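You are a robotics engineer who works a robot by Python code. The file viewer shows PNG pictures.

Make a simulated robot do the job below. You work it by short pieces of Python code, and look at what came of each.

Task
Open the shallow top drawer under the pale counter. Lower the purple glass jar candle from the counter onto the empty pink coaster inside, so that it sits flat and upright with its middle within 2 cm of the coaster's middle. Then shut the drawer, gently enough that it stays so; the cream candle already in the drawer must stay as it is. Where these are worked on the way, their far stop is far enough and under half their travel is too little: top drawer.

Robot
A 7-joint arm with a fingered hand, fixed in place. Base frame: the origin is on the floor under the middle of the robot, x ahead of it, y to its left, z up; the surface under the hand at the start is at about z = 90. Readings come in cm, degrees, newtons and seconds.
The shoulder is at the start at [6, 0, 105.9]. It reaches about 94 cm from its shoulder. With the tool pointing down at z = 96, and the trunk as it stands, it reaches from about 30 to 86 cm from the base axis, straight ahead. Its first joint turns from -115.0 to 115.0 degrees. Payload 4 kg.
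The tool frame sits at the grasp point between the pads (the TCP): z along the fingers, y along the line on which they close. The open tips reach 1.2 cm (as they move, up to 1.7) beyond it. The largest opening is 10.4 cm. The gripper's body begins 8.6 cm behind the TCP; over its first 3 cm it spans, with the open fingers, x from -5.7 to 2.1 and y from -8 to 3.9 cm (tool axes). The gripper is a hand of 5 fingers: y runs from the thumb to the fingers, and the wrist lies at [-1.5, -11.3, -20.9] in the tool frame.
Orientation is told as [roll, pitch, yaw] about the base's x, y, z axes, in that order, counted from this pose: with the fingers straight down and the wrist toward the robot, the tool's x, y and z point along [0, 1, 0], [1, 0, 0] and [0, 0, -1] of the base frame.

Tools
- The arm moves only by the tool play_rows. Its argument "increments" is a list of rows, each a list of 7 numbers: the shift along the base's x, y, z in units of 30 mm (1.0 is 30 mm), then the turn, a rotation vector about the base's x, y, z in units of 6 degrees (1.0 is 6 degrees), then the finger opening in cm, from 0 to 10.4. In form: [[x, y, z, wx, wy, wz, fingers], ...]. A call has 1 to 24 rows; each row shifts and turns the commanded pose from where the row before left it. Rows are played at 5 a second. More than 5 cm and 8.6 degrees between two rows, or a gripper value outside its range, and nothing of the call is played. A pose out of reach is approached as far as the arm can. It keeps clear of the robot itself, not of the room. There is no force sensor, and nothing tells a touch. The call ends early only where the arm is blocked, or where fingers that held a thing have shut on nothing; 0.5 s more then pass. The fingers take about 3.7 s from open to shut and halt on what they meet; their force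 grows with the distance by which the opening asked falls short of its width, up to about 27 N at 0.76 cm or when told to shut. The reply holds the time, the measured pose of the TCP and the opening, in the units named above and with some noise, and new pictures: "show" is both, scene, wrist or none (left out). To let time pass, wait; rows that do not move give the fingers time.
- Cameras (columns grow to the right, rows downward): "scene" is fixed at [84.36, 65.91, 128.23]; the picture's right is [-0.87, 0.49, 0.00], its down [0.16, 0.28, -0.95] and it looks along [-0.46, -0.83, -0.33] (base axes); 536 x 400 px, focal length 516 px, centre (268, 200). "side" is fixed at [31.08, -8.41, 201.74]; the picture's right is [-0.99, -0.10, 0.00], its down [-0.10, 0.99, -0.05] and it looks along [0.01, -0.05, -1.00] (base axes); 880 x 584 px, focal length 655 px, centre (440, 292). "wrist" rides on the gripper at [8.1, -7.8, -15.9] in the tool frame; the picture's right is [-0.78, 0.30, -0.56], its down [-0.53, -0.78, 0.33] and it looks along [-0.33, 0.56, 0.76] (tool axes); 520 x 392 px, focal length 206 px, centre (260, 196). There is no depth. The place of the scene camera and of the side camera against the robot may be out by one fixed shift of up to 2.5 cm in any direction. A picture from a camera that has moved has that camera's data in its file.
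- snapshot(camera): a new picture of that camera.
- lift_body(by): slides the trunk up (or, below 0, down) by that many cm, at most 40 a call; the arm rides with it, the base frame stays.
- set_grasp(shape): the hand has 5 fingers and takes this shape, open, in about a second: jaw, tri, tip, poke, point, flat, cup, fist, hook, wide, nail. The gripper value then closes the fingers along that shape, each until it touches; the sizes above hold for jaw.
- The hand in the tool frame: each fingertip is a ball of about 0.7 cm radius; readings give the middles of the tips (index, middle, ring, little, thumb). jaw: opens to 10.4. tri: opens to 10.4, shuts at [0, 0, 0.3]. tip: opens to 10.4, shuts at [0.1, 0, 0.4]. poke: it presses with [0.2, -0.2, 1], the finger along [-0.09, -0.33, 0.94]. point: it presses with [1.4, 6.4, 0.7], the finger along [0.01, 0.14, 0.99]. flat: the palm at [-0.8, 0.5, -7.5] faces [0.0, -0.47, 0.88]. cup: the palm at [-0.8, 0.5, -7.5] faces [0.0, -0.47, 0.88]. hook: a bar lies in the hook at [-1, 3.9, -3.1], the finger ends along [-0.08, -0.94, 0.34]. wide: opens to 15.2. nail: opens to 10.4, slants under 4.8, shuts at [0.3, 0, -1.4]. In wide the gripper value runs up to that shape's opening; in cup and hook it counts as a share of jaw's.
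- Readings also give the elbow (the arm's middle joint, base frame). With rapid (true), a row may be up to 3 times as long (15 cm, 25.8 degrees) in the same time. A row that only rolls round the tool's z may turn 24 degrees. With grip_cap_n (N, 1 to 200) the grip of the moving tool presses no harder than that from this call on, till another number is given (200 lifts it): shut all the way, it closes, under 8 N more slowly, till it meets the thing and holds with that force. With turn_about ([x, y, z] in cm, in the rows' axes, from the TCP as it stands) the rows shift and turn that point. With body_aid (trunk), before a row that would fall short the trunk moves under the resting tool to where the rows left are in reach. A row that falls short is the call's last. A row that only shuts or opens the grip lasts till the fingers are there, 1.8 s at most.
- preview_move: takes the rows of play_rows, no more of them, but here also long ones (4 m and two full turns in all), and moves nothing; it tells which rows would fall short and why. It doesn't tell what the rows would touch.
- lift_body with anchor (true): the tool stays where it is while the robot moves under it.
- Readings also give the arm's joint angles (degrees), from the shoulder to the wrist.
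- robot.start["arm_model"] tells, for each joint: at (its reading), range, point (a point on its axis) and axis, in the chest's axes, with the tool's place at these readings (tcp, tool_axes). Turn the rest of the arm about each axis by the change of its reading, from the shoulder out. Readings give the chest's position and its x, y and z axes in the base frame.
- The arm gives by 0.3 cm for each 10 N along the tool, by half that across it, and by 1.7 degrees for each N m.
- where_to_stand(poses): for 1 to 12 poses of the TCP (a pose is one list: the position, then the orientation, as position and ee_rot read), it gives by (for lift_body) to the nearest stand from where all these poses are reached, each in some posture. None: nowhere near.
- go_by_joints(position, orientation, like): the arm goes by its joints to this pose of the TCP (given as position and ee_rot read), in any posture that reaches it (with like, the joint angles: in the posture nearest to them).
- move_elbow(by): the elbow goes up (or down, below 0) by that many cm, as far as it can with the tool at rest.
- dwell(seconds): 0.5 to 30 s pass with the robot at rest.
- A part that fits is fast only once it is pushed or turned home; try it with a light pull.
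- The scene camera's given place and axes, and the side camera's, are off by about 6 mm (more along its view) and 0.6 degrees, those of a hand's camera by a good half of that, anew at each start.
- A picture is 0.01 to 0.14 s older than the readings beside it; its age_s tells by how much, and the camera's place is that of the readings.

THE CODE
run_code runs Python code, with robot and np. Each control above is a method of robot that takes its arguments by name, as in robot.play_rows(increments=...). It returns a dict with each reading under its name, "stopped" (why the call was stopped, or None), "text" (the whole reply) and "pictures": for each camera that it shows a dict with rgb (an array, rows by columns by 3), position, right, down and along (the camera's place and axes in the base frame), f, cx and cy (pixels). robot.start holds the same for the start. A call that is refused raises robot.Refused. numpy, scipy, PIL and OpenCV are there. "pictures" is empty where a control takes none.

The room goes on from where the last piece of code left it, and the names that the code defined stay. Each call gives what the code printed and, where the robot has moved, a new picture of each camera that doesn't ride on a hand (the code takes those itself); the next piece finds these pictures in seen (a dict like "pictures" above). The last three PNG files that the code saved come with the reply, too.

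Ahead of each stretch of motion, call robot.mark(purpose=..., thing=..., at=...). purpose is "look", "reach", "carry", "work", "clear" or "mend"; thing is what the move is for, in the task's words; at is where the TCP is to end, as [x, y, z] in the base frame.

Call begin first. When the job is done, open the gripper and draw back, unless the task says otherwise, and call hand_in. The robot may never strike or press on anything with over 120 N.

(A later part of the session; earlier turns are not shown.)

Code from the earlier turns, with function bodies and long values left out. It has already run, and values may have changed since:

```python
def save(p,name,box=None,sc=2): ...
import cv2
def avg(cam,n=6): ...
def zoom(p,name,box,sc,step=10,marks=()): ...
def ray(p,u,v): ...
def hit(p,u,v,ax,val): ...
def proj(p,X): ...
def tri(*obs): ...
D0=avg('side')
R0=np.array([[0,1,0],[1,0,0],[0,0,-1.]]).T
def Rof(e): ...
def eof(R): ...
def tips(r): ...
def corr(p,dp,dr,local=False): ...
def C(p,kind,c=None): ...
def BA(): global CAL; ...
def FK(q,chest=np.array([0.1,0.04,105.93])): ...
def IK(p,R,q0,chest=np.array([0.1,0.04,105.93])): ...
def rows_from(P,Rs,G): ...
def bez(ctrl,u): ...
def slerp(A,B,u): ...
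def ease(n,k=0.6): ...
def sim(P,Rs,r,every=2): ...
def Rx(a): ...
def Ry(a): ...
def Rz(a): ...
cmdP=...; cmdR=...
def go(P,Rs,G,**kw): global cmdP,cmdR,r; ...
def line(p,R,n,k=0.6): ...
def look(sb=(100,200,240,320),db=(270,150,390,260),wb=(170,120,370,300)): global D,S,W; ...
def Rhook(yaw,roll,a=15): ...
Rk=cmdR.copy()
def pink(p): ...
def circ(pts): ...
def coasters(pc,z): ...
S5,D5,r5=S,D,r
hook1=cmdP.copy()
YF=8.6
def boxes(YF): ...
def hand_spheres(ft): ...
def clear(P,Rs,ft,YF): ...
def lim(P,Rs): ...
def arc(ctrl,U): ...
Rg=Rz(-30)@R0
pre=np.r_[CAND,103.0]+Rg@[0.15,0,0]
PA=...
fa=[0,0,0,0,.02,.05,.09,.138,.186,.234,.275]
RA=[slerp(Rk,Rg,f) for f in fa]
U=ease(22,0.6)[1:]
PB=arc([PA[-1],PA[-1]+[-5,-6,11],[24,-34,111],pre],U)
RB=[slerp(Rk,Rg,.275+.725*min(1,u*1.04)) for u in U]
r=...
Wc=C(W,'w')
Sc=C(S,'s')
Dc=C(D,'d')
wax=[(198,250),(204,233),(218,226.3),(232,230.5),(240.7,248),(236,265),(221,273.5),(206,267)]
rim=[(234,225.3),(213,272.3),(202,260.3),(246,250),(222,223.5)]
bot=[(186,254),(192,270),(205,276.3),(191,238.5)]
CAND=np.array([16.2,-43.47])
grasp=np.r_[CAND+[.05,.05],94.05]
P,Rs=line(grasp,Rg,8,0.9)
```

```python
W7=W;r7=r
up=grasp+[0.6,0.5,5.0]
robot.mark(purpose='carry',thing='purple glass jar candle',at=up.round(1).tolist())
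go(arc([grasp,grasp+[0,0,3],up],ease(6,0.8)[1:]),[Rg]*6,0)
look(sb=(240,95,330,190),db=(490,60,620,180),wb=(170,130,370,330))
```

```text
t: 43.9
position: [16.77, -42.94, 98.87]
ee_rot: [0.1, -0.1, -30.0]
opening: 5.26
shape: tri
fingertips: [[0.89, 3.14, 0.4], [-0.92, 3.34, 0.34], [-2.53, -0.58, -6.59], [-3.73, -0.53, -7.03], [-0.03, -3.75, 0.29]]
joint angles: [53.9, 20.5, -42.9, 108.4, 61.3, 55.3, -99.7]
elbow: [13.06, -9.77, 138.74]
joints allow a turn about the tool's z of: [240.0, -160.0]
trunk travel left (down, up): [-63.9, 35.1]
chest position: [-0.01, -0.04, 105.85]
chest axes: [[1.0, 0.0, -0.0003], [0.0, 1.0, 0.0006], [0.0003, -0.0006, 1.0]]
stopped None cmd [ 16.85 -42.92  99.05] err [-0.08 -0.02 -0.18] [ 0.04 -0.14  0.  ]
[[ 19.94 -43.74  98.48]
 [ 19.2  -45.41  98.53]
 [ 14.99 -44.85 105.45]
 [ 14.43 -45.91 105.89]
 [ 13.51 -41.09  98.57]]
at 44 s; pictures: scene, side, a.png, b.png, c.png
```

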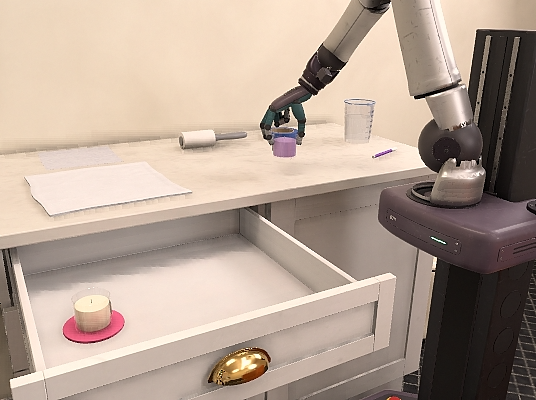

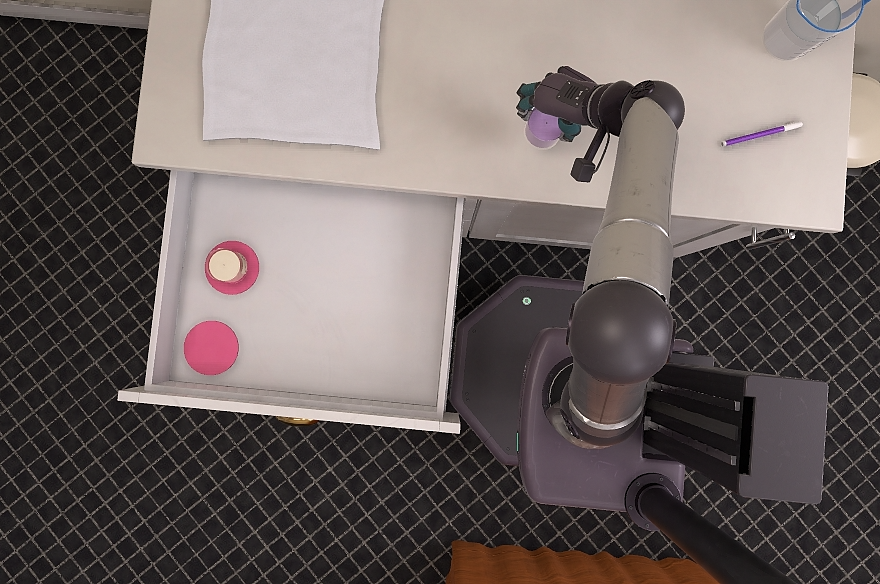

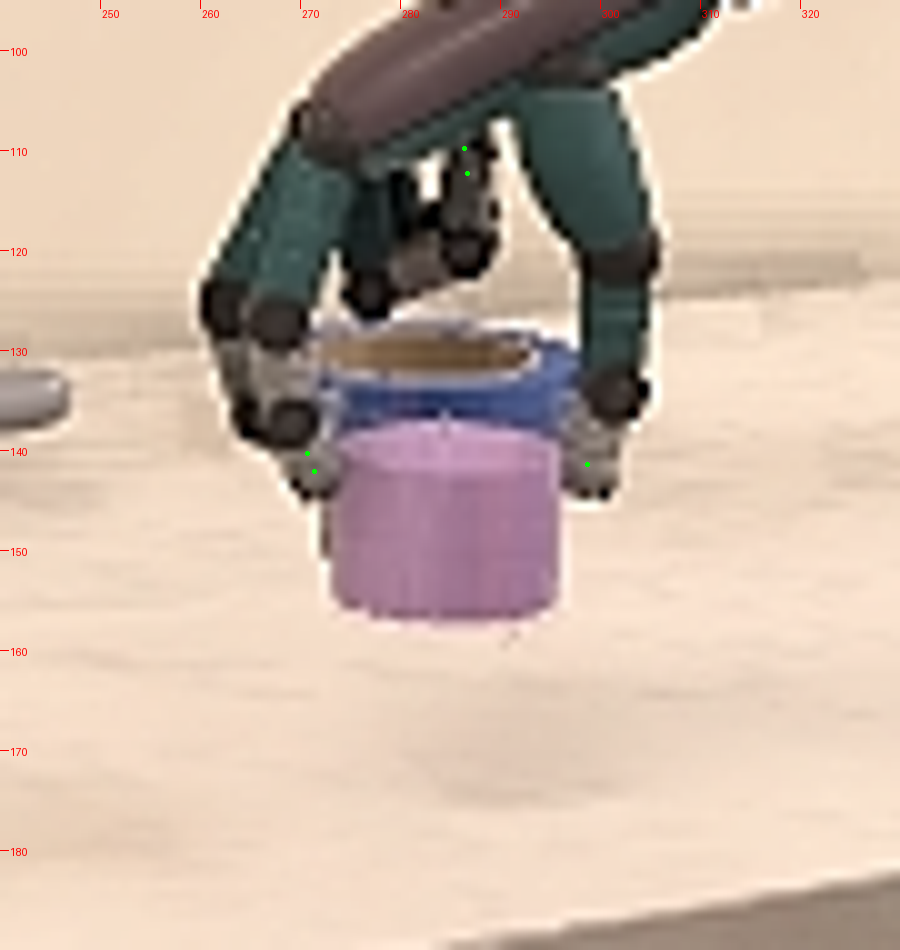

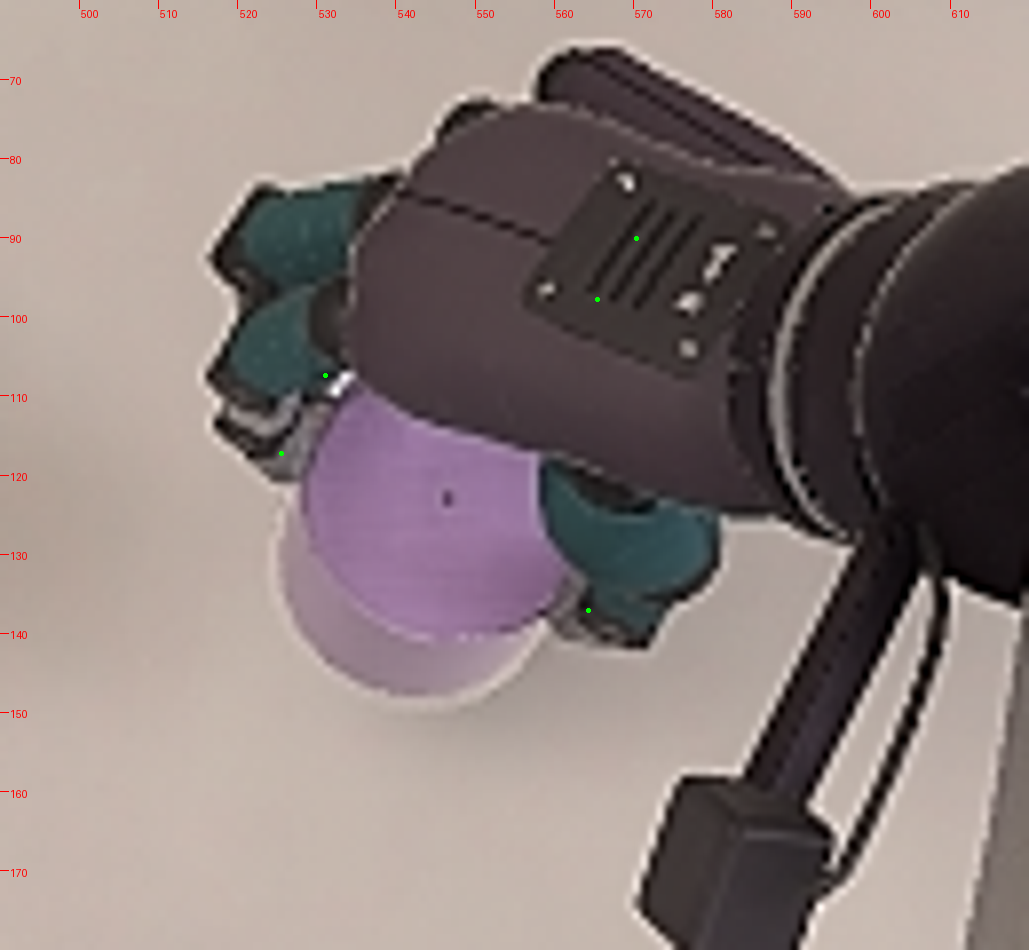

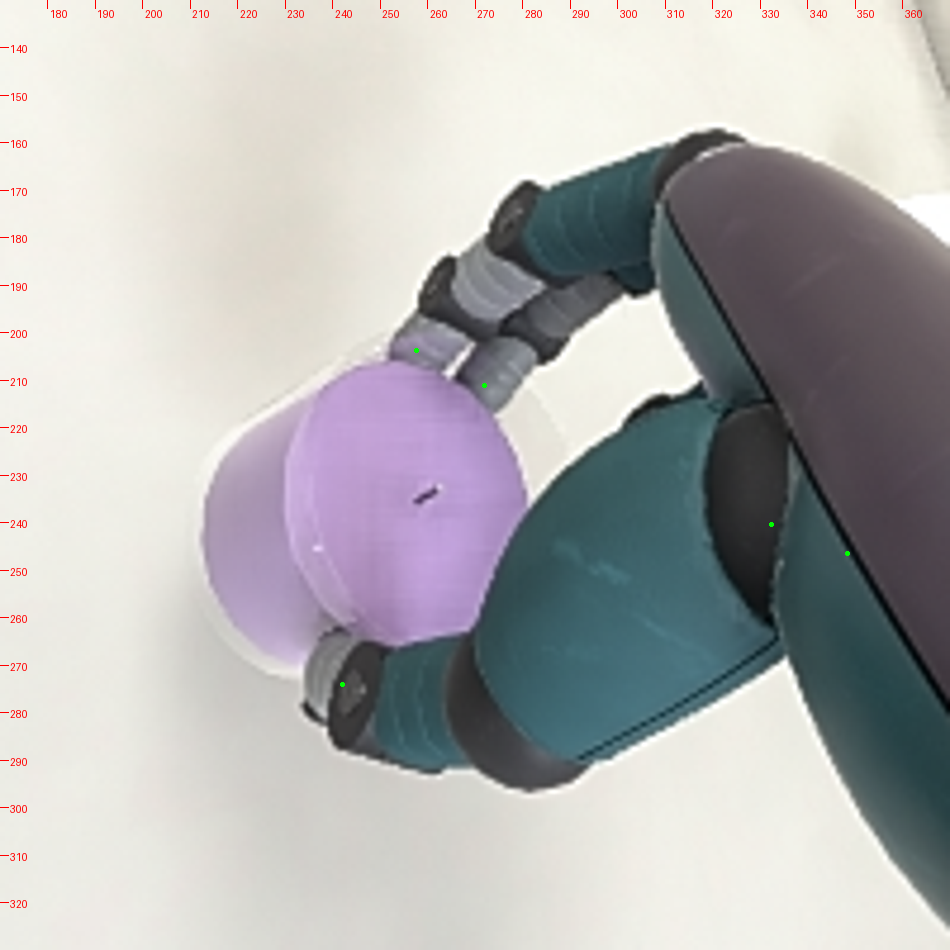

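```python
COA=np.array([73.15,-1.2]);above=np.r_[COA+[0.15,-0.05],84.8]
P=arc([cmdP,[26,-38,104],[70,-4,104],[73.2,-1.4,96],above],ease(24,0.85)[1:]);Rs=[Rg]*24
lim([cmdP]+P,[Rg]+Rs);clear(P,Rs,r['fingertips'],8.7);sim(P+[above-[0,0,4.5]],Rs+[Rg],r,4)
pv=robot.preview_move(increments=rows_from([cmdP]+P,[Rg]+Rs,[0]*25))['text'];print(pv)
if pv.startswith('every row'):
    robot.mark(purpose='carry',thing='purple glass jar candle',at=above.round(1).tolist())
    go(P,Rs,0)
    look(sb=(40,250,200,390),db=(140,270,300,410),wb=(120,100,400,360))
```

```text
step [0.8 1.5 2.  2.6 3.  3.4 3.8 4.1 4.3 4.5 4.6 4.7 4.7 4.6 4.5 4.3 4.1 3.8
 3.4 3.  2.6 2.  1.5 0.8] [0. 0. 0. 0. 0. 0. 0. 0. 0. 0. 0. 0. 0. 0. 0. 0. 0. 0. 0. 0. 0. 0. 0. 0.]
[(8.1, 'counter', 0), (8.6, 'counter', 0), (9.0, 'counter', 0), (9.5, 'counter', 0), (9.9, 'counter', 0), (10.3, 'counter', 0), (10.5, 'counter', 0), (10.7, 'counter', 0), (10.9, 'counter', 1), (11.5, 'counter', 1), (12.5, 'counter', 1), (13.8, 'counter', 1), (15.5, 'counter', 1), (17.3, 'counter', 1), (17.2, 'cream', 0), (15.8, 'cream', 1), (14.4, 'front', 4), (11.8, 'front', 4), (9.2, 'front', 4), (6.7, 'front', 4), (5.0, 'front', 4), (4.3, 'front', 4), (3.9, 'wallL', 0), (3.5, 'wallL', 0)]
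0 [ 17.5 -42.5  99.4] [ 52.  19. -43. 109.  60.  54. -98.] 0.0 el [ 13.  -9. 139.] wr [  7. -38. 120.]
4 [ 25.  -37.6 101.2] [ 38.  10. -41. 114.  52.  43. -82.] 0.01 el [ 11.  -4. 140.] wr [ 14. -33. 122.]
8 [ 37.6 -28.5 102. ] [ 18.   4. -32. 118.  31.  27. -43.] 0.02 el [  8.  -1. 141.] wr [ 27. -24. 123.]
12 [ 52.3 -17.4 101.2] [ -9.  15. -34. 108.   8.  23.   3.] 0.01 el [ 15.   1. 140.] wr [ 42. -13. 122.]
16 [65.8 -7.1 97.6] [-21.  37. -35.  87.   9.  28.  21.] 0.0 el [ 26.   8. 134.] wr [ 55.  -3. 118.]
20 [72.9 -1.6 89.1] [-22.  54. -34.  72.  11.  28.  30.] 0.0 el [ 32.  11. 126.] wr [ 62.   3. 110.]
24 [73.3 -1.2 80.3] [-21.  64. -33.  71.  13.  20.  32.] 0.0 el [ 35.  11. 121.] wr [ 63.   3. 101.]
every row is in reach
fingertips at the last pose, as now bent (base frame): [[76.4, -2.0, 84.3], [75.6, -3.7, 84.3], [71.6, -3.1, 91.2], [70.9, -4.1, 91.7], [70.0, 0.6, 84.4]]
t: 50.0
position: [73.24, -1.23, 84.74]
ee_rot: [0.0, -0.1, -30.0]
opening: 5.25
shape: tri
fingertips: [[0.89, 3.14, 0.4], [-0.92, 3.34, 0.34], [-2.53, -0.58, -6.59], [-3.73, -0.53, -7.03], [-0.03, -3.75, 0.29]]
joint angles: [-21.9, 58.6, -32.9, 72.5, 11.3, 23.4, 31.7]
elbow: [33.64, 10.94, 124.27]
joints allow a turn about the tool's z of: [70.0, -120.0]
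trunk travel left (down, up): [-63.9, 35.1]
chest position: [0.25, 0.16, 105.98]
chest axes: [[1.0, 0.0, -0.0022], [0.0, 1.0, -0.001], [0.0022, 0.001, 1.0]]
stopped None cmd [73.3  -1.25 84.8 ] err [-0.06  0.02 -0.06] [-0.05 -0.09  0.  ]
[[76.4  -2.03 84.35]
 [75.67 -3.7  84.41]
 [71.46 -3.13 91.33]
 [70.91 -4.19 91.77]
 [69.98  0.62 84.44]]
at 50 s; pictures: scene, side, a.png, b.png, c.png
```

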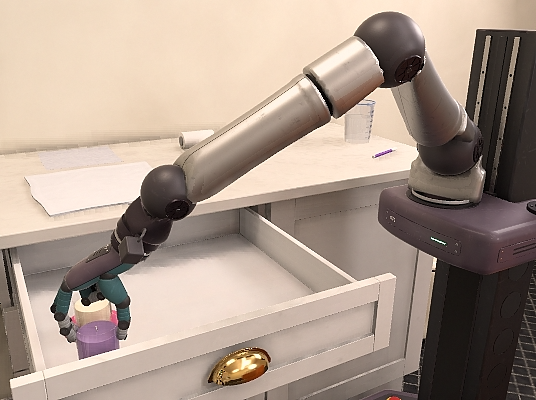

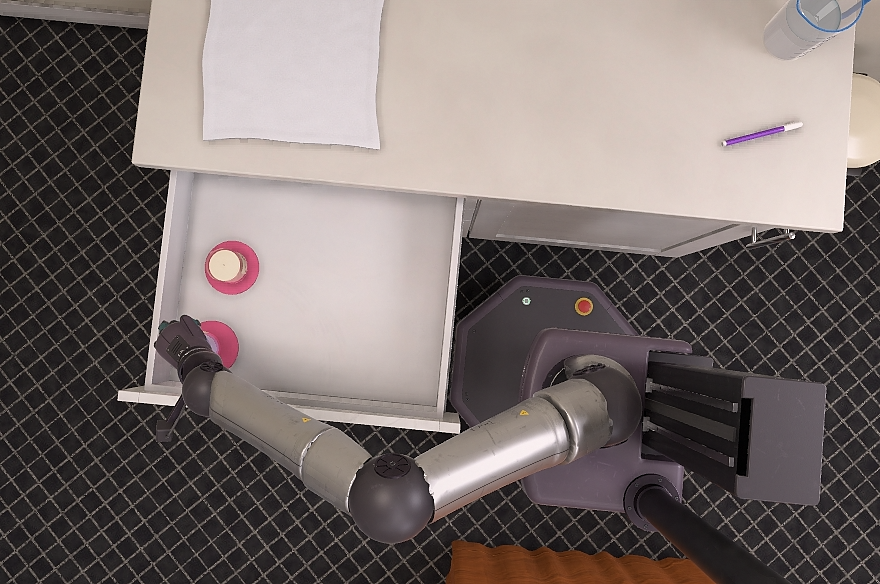

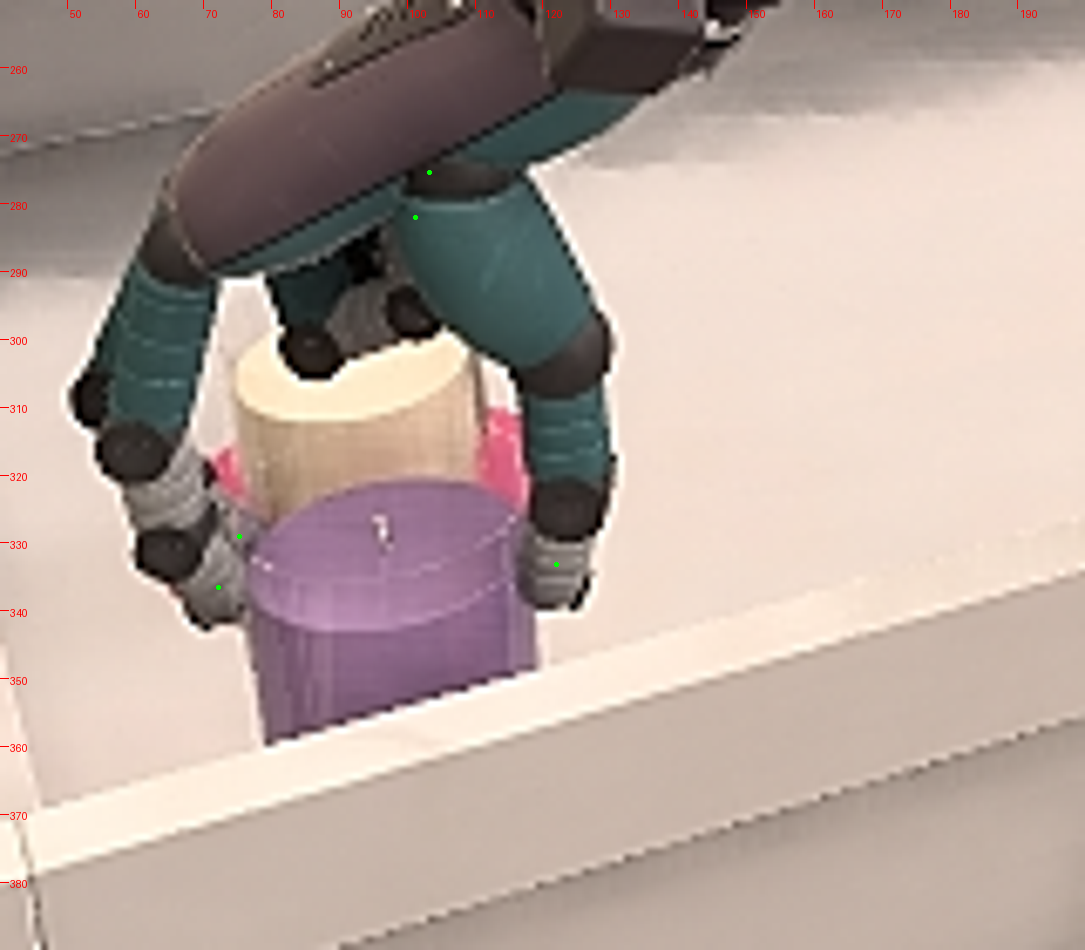

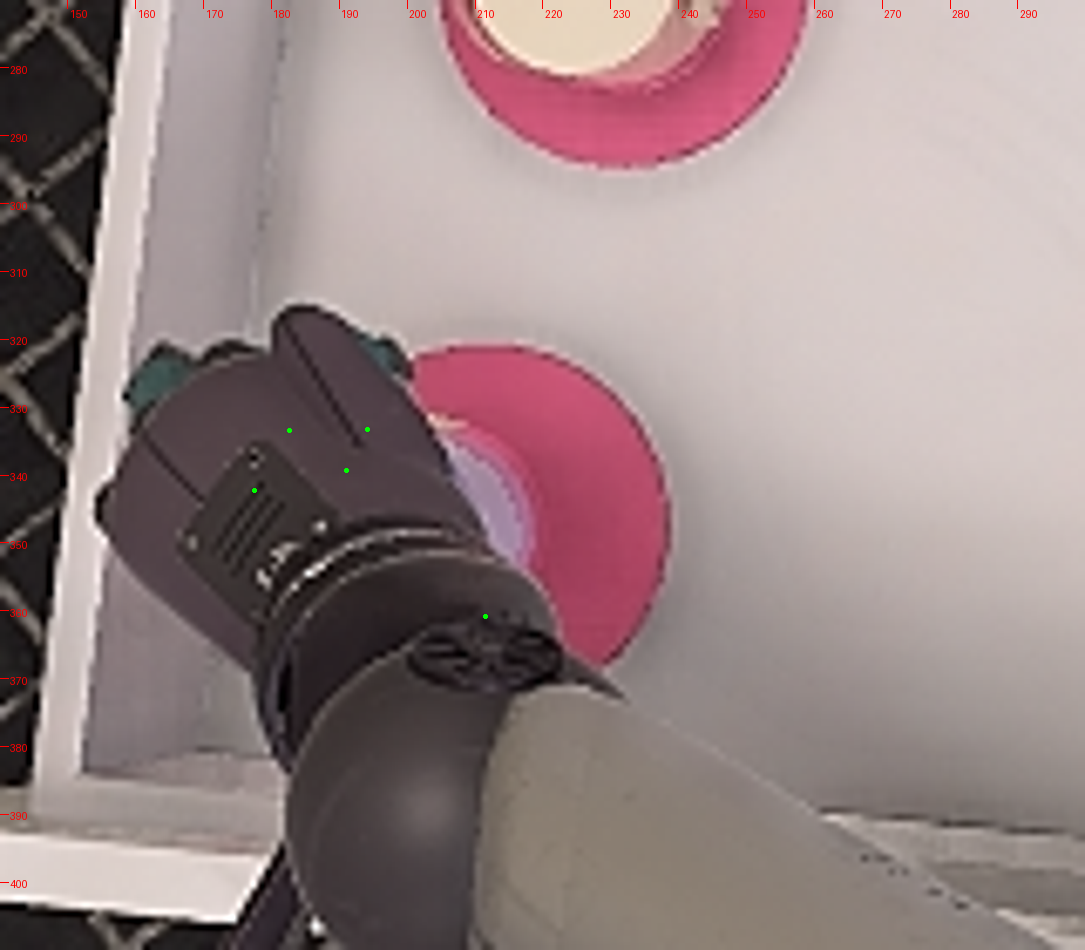

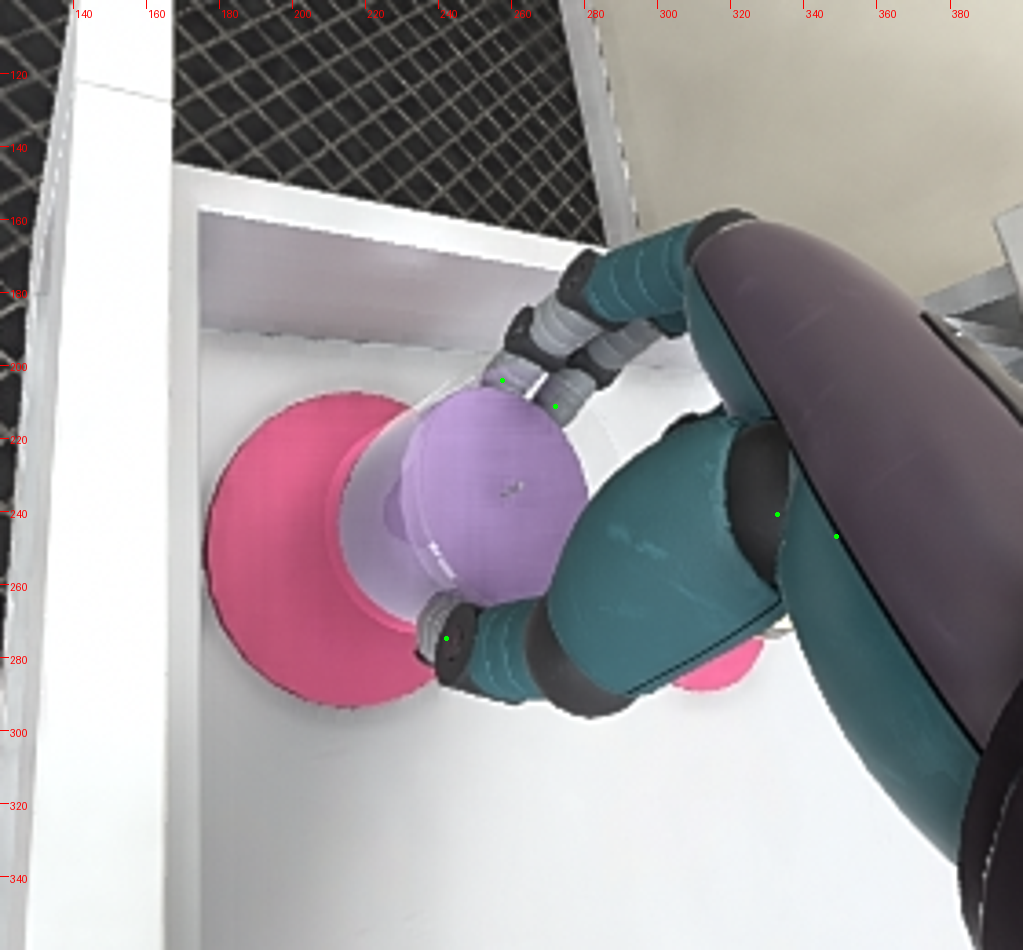

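```python
W8=W;Wc=C(W,'w');Sc=C(S,'s')
m=pink(W);m[:,236:]=0
c=max(cv2.findContours(m,cv2.RETR_EXTERNAL,cv2.CHAIN_APPROX_NONE)[0],key=cv2.contourArea)
h=cv2.convexHull(c)[:,0]+.5;h=h[h[:,0]<232]
for z in (75.5,75.8,76.1,76.4,76.7): print(z,circ(np.array([hit(Wc,u,v,2,z) for u,v in h])),coasters(C(D5,'d'),z)[0]+[0,.1,0])
print('wick',tri((Wc,262.3,232.5),(Sc,96,326.5)))
```

```text
75.5 [73.35 -1.59  5.3 ] [73.39 -1.15  5.19]
75.8 [73.32 -1.45  5.24] [73.29 -1.17  5.17]
76.1 [73.28 -1.32  5.17] [73.19 -1.19  5.16]
76.4 [73.25 -1.19  5.11] [73.08 -1.2   5.15]
76.7 [73.22 -1.05  5.05] [72.98 -1.22  5.14]
wick (array([73.21, -1.22, 85.54]), [0.07, 0.07])
at 50 s; pictures: none, as the robot has not moved
```

```python
place=np.array([73.33,-1.28,80.15])
robot.mark(purpose='carry',thing='purple glass jar candle',at=place.round(1).tolist())
go([cmdP+(place-cmdP)*u for u in (.1,.3,.53,.72,.85,.93,.975,1)],[Rg]*8,0)
look(sb=(40,250,200,390),db=(140,270,300,410),wb=(170,130,370,330))
Wc=C(W,'w');m=pink(W);m[:,250:]=0
c=max(cv2.findContours(m,cv2.RETR_EXTERNAL,cv2.CHAIN_APPROX_NONE)[0],key=cv2.contourArea)
h=cv2.convexHull(c)[:,0]+.5;h=h[h[:,0]<246]
for z in (75.8,76.1,76.4): print(z,circ(np.array([hit(Wc,u,v,2,z) for u,v in h])))
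```

```text
t: 51.9
position: [73.35, -1.32, 80.45]
ee_rot: [0.1, -0.2, -30.0]
opening: 5.23
shape: tri
fingertips: [[0.86, 3.01, 0.4], [-0.92, 3.34, 0.34], [-2.53, -0.58, -6.59], [-3.73, -0.53, -7.03], [-0.03, -3.75, 0.29]]
joint angles: [-21.1, 63.3, -32.0, 71.6, 12.0, 19.7, 32.8]
elbow: [35.24, 11.37, 121.63]
joints allow a turn about the tool's z of: [70.0, -110.0]
trunk travel left (down, up): [-63.9, 35.1]
chest position: [0.11, 0.1, 105.89]
chest axes: [[1.0, 0.0, -0.0016], [0.0, 1.0, -0.001], [0.0016, 0.001, 1.0]]
stopped None cmd [73.33 -1.28 80.15] err [ 0.02 -0.04  0.3 ] [-0.01 -0.22  0.  ]
[[76.39 -2.08 80.06]
 [75.78 -3.79 80.12]
 [71.56 -3.22 87.03]
 [71.   -4.28 87.47]
 [70.09  0.53 80.15]]
75.8 [73.43 -1.51  5.26]
76.1 [73.39 -1.35  5.18]
76.4 [73.35 -1.19  5.11]
at 52 s; pictures: scene, side, a.png, b.png, c.png
```

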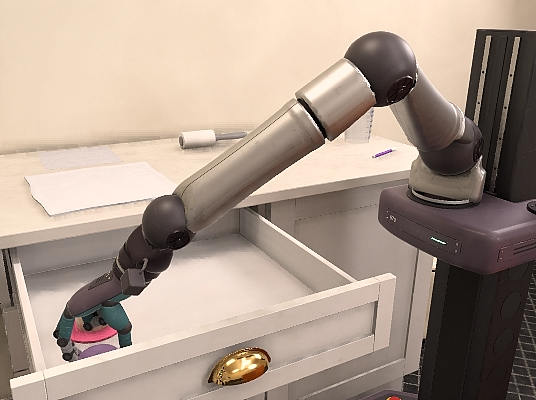

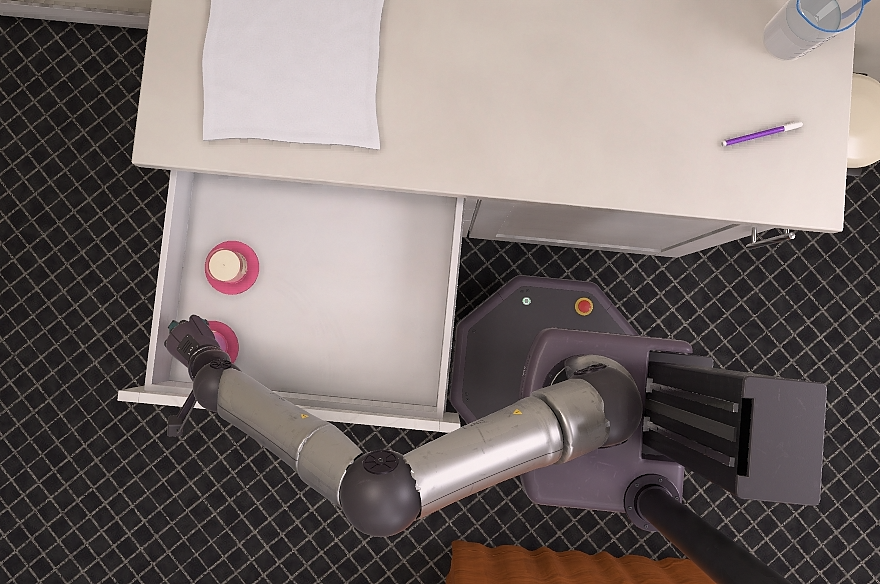

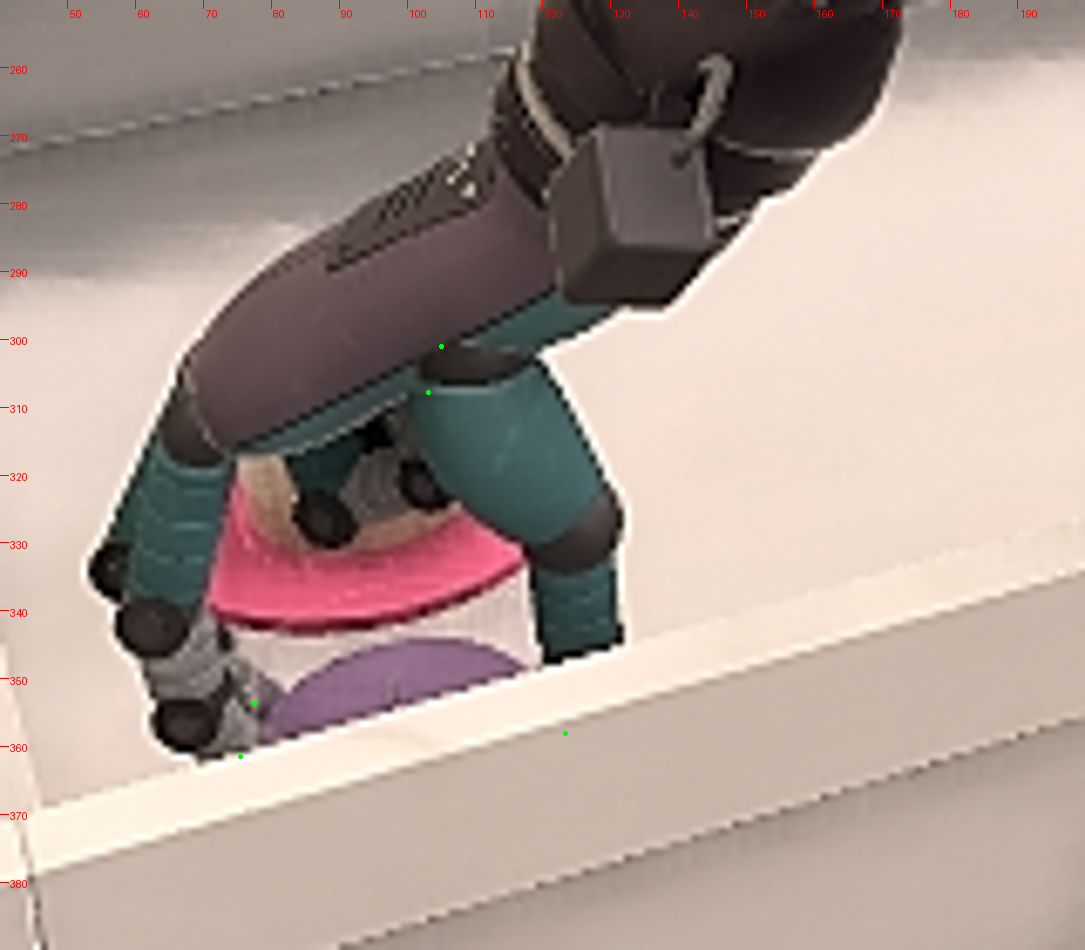

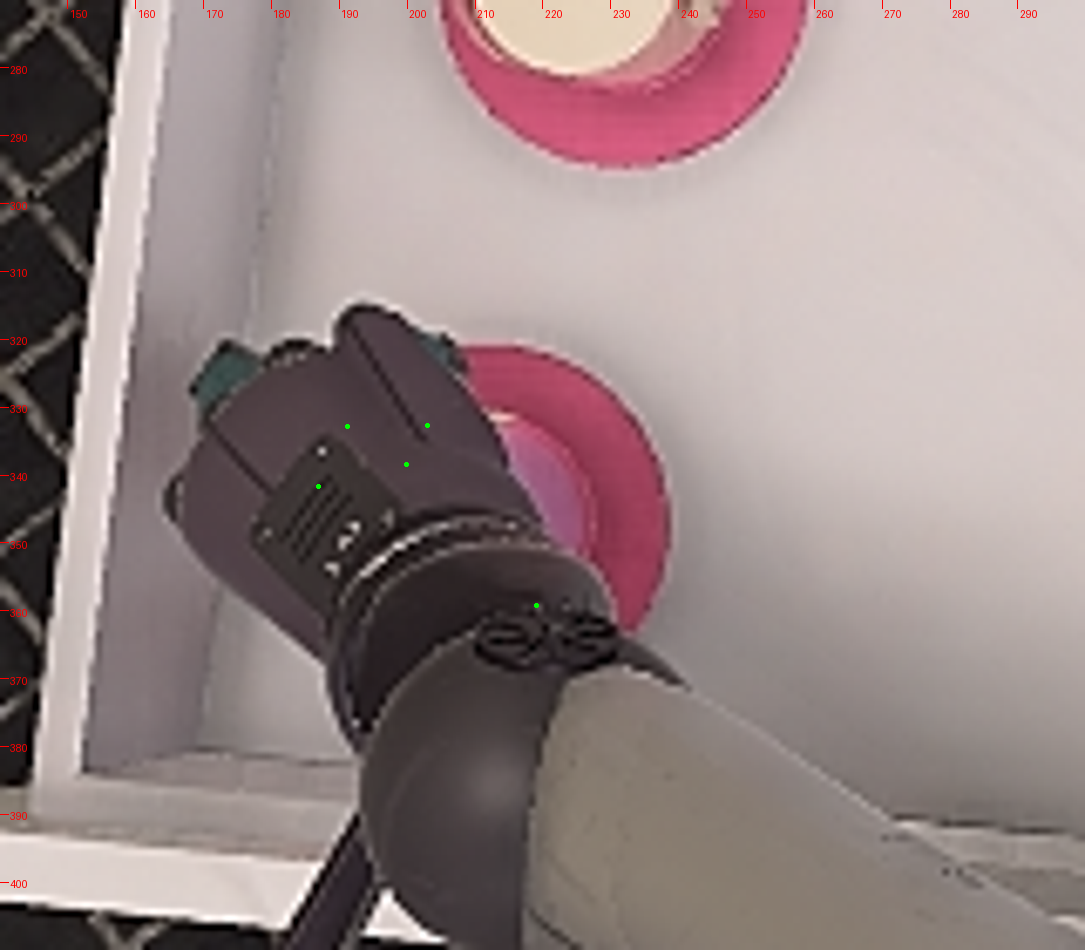

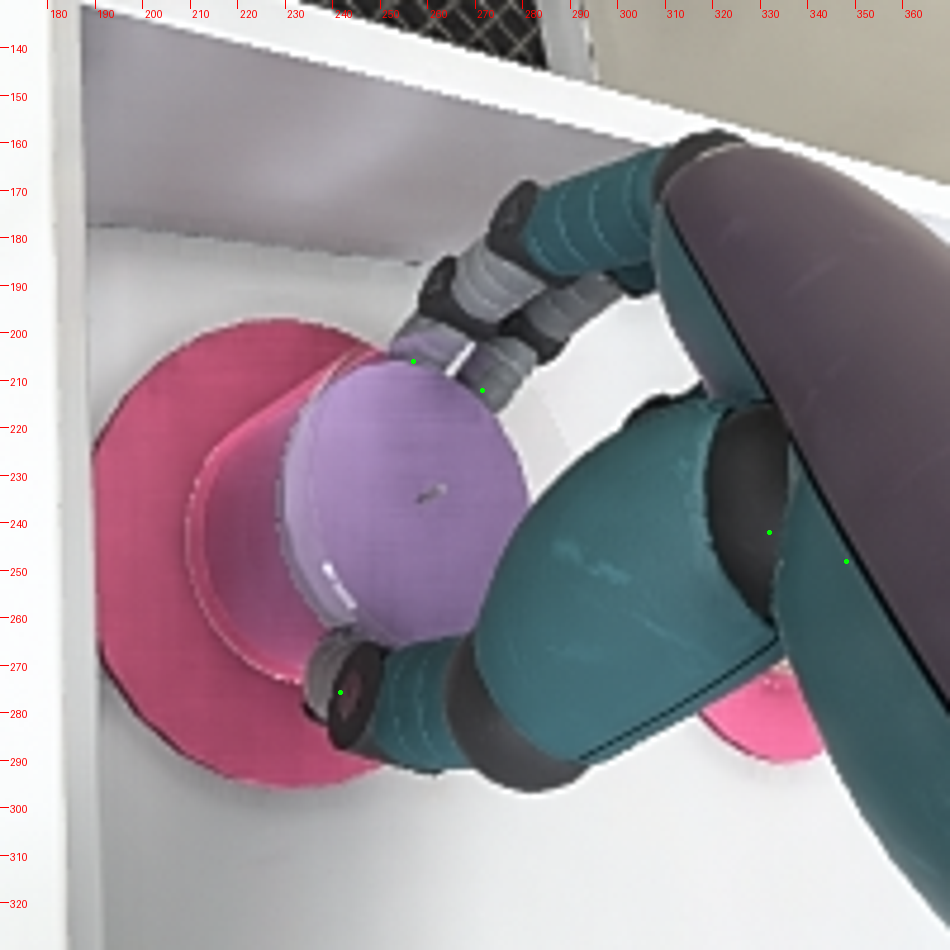

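```python
def hand_spheres(ft):
    sp=[(t,0.85) for t in np.array(ft)]
    sp+=[(np.array(c),q) for c,q in [((0.9,4.5,-3.2),1),((-1,5.8,-3.5),1),((-2.9,2.5,-3.9),1),((-4.8,2,-5.3),1),((1,3,-7),1.4),((-4.5,2,-7.5),1.4),((0,-4.5,-4),1.4),((-1.5,-1,-10),4),((-1.5,-6,-14),4.5),((-1.5,-11.3,-20.9),5.5),((8.1,-7.8,-15.9),3)]]
    return sp
Rp=Ry(15)@Rx(-82)@R0;prepush=np.array([65,12.5,79.6])
PA=[place+[0,0,z] for z in (0.15,0.15,0.15,0.15,1.0,2.8,5.0)];GA=[6.5,7.5,8.2,8.2,8.2,8.2,8.2]
n=17;u=np.linspace(0,1,n+1)[1:];U=0.55*u+0.45*(u+u**2-u**3)
PB=arc([PA[-1],PA[-1]+[0,0,10],[68,15,97],[65,16,83],prepush],U);RB=[slerp(Rg,Rp,f) for f in ease(n,0.6)[1:]]
GB=list(np.clip(np.linspace(8.6,0.5,n),2.0,8.2))
P=PA+PB;Rs=[Rg]*len(PA)+RB;G=GA+GB
lim([cmdP]+P,[Rg]+Rs);clear(P,Rs,[[.9,4.8,.4],[-.9,4.8,.4],[-2.5,-.6,-6],[-3.7,-.5,-7],[0,-4.9,.3]],8.7)
clear([np.array([65,-35.3,79.6])],[Rp],[[.9,1.7,.4],[-.9,1.7,.4],[-2.5,-.6,-6],[-3.7,-.5,-7],[0,-1.8,.3]],-70)
sim(P+[np.array([65,y,79.6]) for y in range(9,-37,-4)],Rs+[Rp]*12,r,3)
print(robot.preview_move(increments=rows_from([cmdP]+P[3:]+[np.array([65,-35.3,79.6])],[Rg]+Rs[3:]+[Rp],[0]+G[3:]+[2]))['text'])
```

```text
step [0.2 0.  0.  0.  0.8 1.8 2.2 1.8 1.9 2.  2.  2.  2.  2.  2.  2.  1.9 1.9
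 1.8 1.7 1.5 1.4 1.2 1.1] [0.  0.  0.  0.  0.  0.  0.  2.7 3.7 4.6 5.3 5.9 6.4 6.7 6.9 7.  6.9 6.7
 6.4 5.9 5.3 4.6 3.7 2.7]
[(1.8, 'wallL', 0), (1.8, 'wallL', 0), (1.8, 'wallL', 0), (1.8, 'wallL', 0), (1.8, 'wallL', 0), (1.8, 'wallL', 0), (2.3, 'wallL', 0), (3.6, 'front', 4), (3.4, 'front', 4), (3.5, 'front', 4), (3.8, 'front', 4), (4.3, 'front', 4), (4.2, 'front', 0), (3.8, 'front', 0), (3.0, 'front', 0), (2.4, 'front', 0), (2.4, 'front', 1), (2.4, 'front', 1), (3.0, 'front', 1), (3.2, 'pull', 4), (2.1, 'pull', 4), (1.2, 'pull', 4), (0.5, 'pull', 4), (-0.1, 'pull', 4)]
[(2.0, 'counter', 8)]
0 [73.3 -1.3 80.3] [-21.  64. -32.  71.  12.  20.  33.] 0.0 el [ 35.  11. 121.] wr [ 63.   3. 101.]
3 [73.3 -1.3 80.3] [-21.  64. -32.  71.  12.  20.  33.] 0.0 el [ 35.  11. 121.] wr [ 63.   3. 101.]
6 [73.3 -1.3 85.2] [-21.  59. -33.  72.  11.  24.  32.] 0.0 el [ 34.  11. 124.] wr [ 63.   3. 106.]
9 [72.6  0.8 90.2] [-29.  57. -39.  69.   5.  34.  31.] 0.0 el [ 32.  14. 125.] wr [ 63.   8. 111.]
12 [70.6  6.  92.4] [-39.  60. -45.  65.  -4.  45.  31.] 0.0 el [ 29.  19. 124.] wr [ 62.  17. 112.]
15 [68.2 11.1 90.4] [-48.  68. -48.  61. -12.  54.  29.] 0.0 el [ 28.  24. 119.] wr [ 60.  27. 107.]
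18 [66.2 13.7 86. ] [-53.  78. -49.  57. -19.  59.  25.] 0.0 el [ 27.  28. 113.] wr [58. 32. 98.]
21 [65.2 13.6 81.6] [-55.  87. -50.  55. -24.  60.  22.] 0.0 el [ 26.  29. 108.] wr [56. 34. 90.]
24 [65.   9.  79.6] [-56.  90. -51.  61. -27.  54.  23.] 0.0 el [ 26.  29. 106.] wr [55. 30. 87.]
27 [65.  -3.  79.6] [-52.  90. -56.  75. -30.  36.  28.] 0.0 el [ 28.  28. 106.] wr [55. 18. 87.]
30 [ 65.  -15.   79.6] [-45.  95. -63.  82. -32.  20.  32.] 0.0 el [ 31.  25. 103.] wr [55.  6. 87.]
33 [ 65.  -27.   79.6] [-34. 103. -72.  81. -32.   5.  37.] 0.0 el [34. 19. 98.] wr [55. -6. 87.]
35 [ 65.  -35.   79.6] [-24. 108. -79.  77. -30.  -2.  38.] 0.0 el [36. 14. 95.] wr [ 55. -14.  87.]
every row is in reach
fingertips at the last pose, as now bent (base frame): [[67.6, -35.6, 77.9], [68.3, -35.8, 79.5], [65.3, -29.2, 82.9], [65.6, -28.9, 84.2], [61.4, -35.6, 80.5]]
at 52 s; pictures: scene, side
```

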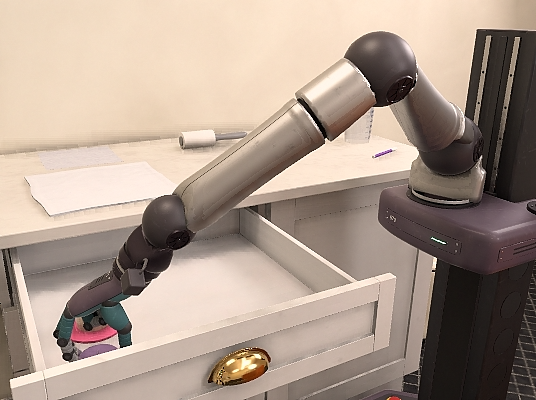

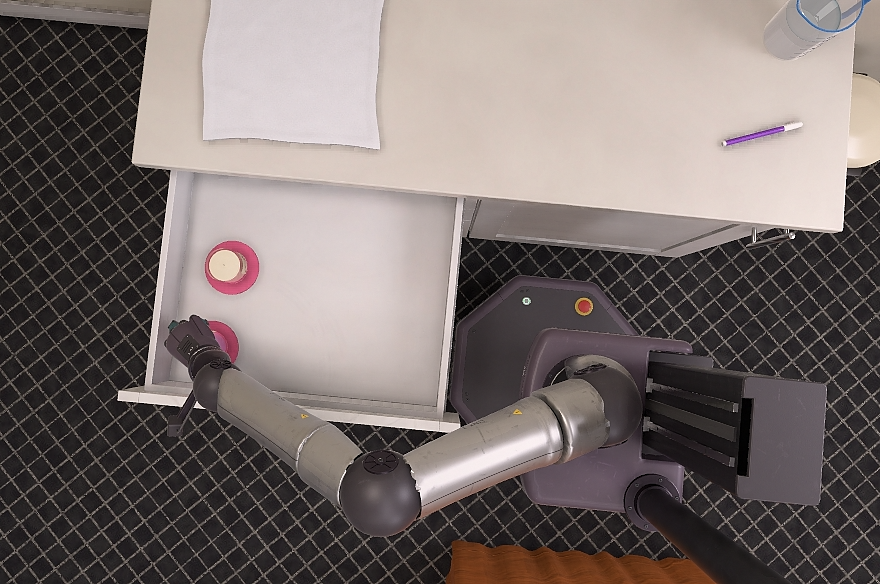

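```python
def mk(Rp,prepush):
    PB=arc([PA[-1],PA[-1]+[0,0,11],[prepush[0]+2,15,98],[prepush[0],16.5,84],prepush],U);RB=[slerp(Rg,Rp,f) for f in ease(n,0.6)[1:]]
    return PA+PB,[Rg]*len(PA)+RB
for nm,R in dict(A45=Ry(45)@Rx(-82)@R0,A15_60=Rx(-60)@Rz(-10)@R0,B=Rx(-50)@Rz(-45)@R0,B2=Rx(-45)@Rz(-60)@R0,B3=Rx(-55)@Rz(-30)@R0).items():
    print(nm,(np.array([[.9,1.7,.4],[-.9,1.7,.4],[0,-1.8,.3],[-1,2.7,-.9],[-1,4.2,-3],[-2.9,2.5,-3.9],[-4.8,2,-5.3]])@R.T).round(1).tolist())
    P,Rs=mk(R,np.array([67,12.5,79.6]));sim(P+[np.array([67,y,79.6]) for y in range(9,-37,-4)],Rs+[R]*12,r,7)
zoom(D0,'a.png',(400,440,880,584),2.5,20)
```

```text
A45 [[0.5, -0.3, -1.9], [1.8, -0.5, -0.6], [-1.3, -0.3, 1.2], [2.7, 0.8, -1.1], [4.0, 2.8, -2.0], [4.2, 3.5, 0.6], [5.3, 4.6, 2.5]]
0 [73.3 -1.3 80.3] [-21.  64. -32.  71.  12.  20.  33.] 0.0 el [ 35.  11. 121.] wr [ 63.   3. 101.]
7 [73.3 -1.1 87. ] [-22.  57. -34.  70.   9.  28.  30.] 0.0 el [ 33.  11. 125.] wr [ 63.   4. 108.]
14 [69.9  9.8 92.3] [-35.  64. -37.  50.  -7.  62.  13.] 0.0 el [ 32.  18. 121.] wr [ 65.  22. 112.]
21 [67.1 13.7 81.7] [-41.  86. -36.  35. -20.  74. -11.] 0.0 el [ 32.  23. 108.] wr [63. 34. 94.]
28 [67.  -7.  79.6] [-35.  81. -42.  63. -26.  44. -14.] 0.0 el [ 34.  20. 111.] wr [62. 14. 91.]
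35 [ 67.  -35.   79.6] [ -8.  83. -47.  63. -32.  21. -21.] 0.0 el [ 40.   5. 110.] wr [ 62. -14.  91.]
A15_60 [[1.8, -0.1, -0.7], [1.5, -0.9, 0.8], [-1.8, -0.1, -0.4], [2.5, 0.1, 1.7], [4.0, 1.7, 3.0], [2.0, 1.7, 4.8], [1.1, 2.1, 7.0]]
0 [73.3 -1.3 80.3] [-21.  64. -32.  71.  12.  20.  33.] 0.0 el [ 35.  11. 121.] wr [ 63.   3. 101.]
7 [73.3 -1.1 87. ] [-23.  57. -35.  71.  10.  26.  32.] 0.0 el [ 33.  12. 125.] wr [ 63.   4. 108.]
14 [69.9  9.8 92.3] [-48.  63. -52.  68.  -5.  43.  41.] 0.0 el [ 27.  23. 122.] wr [ 60.  22. 110.]
21 [67.1 13.7 81.7] [-58.  86. -57.  61. -15.  50.  47.] 0.0 el [ 25.  30. 108.] wr [56. 32. 93.]
28 [67.  -7.  79.6] [-51.  92. -64.  81. -20.  21.  52.] 0.0 el [ 28.  27. 105.] wr [56. 11. 90.]
35 [ 67.  -35.   79.6] [-21. 103. -78.  77. -19.  -8.  53.] 0.0 el [38. 12. 98.] wr [ 56. -17.  90.]
B [[1.8, -0.7, 0.2], [0.6, -1.5, 1.2], [-1.3, 0.6, -1.2], [1.2, -1.0, 2.6], [2.3, -0.1, 4.7], [-0.3, 0.5, 5.4], [-2.0, 1.0, 7.1]]
0 [73.3 -1.3 80.3] [-21.  64. -32.  71.  12.  20.  33.] 0.0 el [ 35.  11. 121.] wr [ 63.   3. 101.]
7 [73.3 -1.1 87. ] [-24.  57. -35.  72.  10.  26.  33.] 0.0 el [ 33.  12. 125.] wr [ 63.   4. 108.]
14 [69.9  9.8 92.3] [-52.  67. -59.  68.  -1.  46.  58.] 0.0 el [ 26.  26. 119.] wr [ 59.  23. 109.]
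21 [67.1 13.7 81.7] [-56.  93. -65.  51.  -7.  67.  75.] 0.0 el [ 25.  29. 104.] wr [58. 33. 91.]
28 [67.  -7.  79.6] [-50.  98. -68.  72. -10.  40.  79.] 0.0 el [ 28.  27. 101.] wr [58. 14. 88.]
35 [ 67.  -35.   79.6] [-21. 104. -78.  71. -12.  12.  82.] 0.0 el [38. 12. 97.] wr [ 58. -14.  88.]
B2 [[1.6, -1.0, 0.4], [0.1, -1.6, 1.1], [-0.9, 0.9, -1.3], [0.5, -1.4, 2.6], [1.2, -0.8, 5.0], [-1.3, 0.2, 5.3], [-3.2, 0.8, 6.7]]
0 [73.3 -1.3 80.3] [-21.  64. -32.  71.  12.  20.  33.] 0.0 el [ 35.  11. 121.] wr [ 63.   3. 101.]
7 [73.3 -1.1 87. ] [-24.  57. -35.  72.  10.  26.  33.] 0.0 el [ 33.  12. 125.] wr [ 63.   4. 108.]
14 [69.9  9.8 92.3] [-52.  69. -61.  67.   1.  48.  64.] 0.0 el [ 26.  26. 119.] wr [ 60.  23. 109.]
21 [67.1 13.7 81.7] [-53.  95. -67.  43.  -3.  77.  86.] 0.0 el [ 27.  28. 103.] wr [60. 34. 91.]
28 [67.  -7.  79.6] [-47.  98. -69.  66.  -5.  50.  89.] 0.0 el [ 30.  26. 101.] wr [60. 14. 88.]
35 [ 67.  -35.   79.6] [-19. 102. -75.  67.  -8.  23.  88.] 0.0 el [38. 12. 99.] wr [ 60. -14.  88.]
B3 [[1.9, -0.4, -0.2], [1.0, -1.3, 1.1], [-1.6, 0.3, -0.9], [1.8, -0.5, 2.3], [3.1, 0.8, 4.2], [0.7, 1.0, 5.3], [-0.7, 1.4, 7.3]]
0 [73.3 -1.3 80.3] [-21.  64. -32.  71.  12.  20.  33.] 0.0 el [ 35.  11. 121.] wr [ 63.   3. 101.]
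7 [73.3 -1.1 87. ] [-23.  57. -35.  72.  10.  26.  32.] 0.0 el [ 33.  12. 125.] wr [ 63.   4. 108.]
14 [69.9  9.8 92.3] [-51.  66. -57.  68.  -3.  44.  51.] 0.0 el [ 26.  25. 120.] wr [ 59.  23. 109.]
21 [67.1 13.7 81.7] [-58.  91. -62.  56. -11.  59.  64.] 0.0 el [ 24.  30. 105.] wr [57. 33. 91.]
28 [67.  -7.  79.6] [-51.  97. -67.  77. -14.  31.  69.] 0.0 el [ 28.  27. 102.] wr [56. 13. 88.]
35 [ 67.  -35.   79.6] [-22. 106. -80.  75. -15.   2.  73.] 0.0 el [37. 13. 96.] wr [ 56. -15.  88.]
at 52 s; pictures: a.png
```

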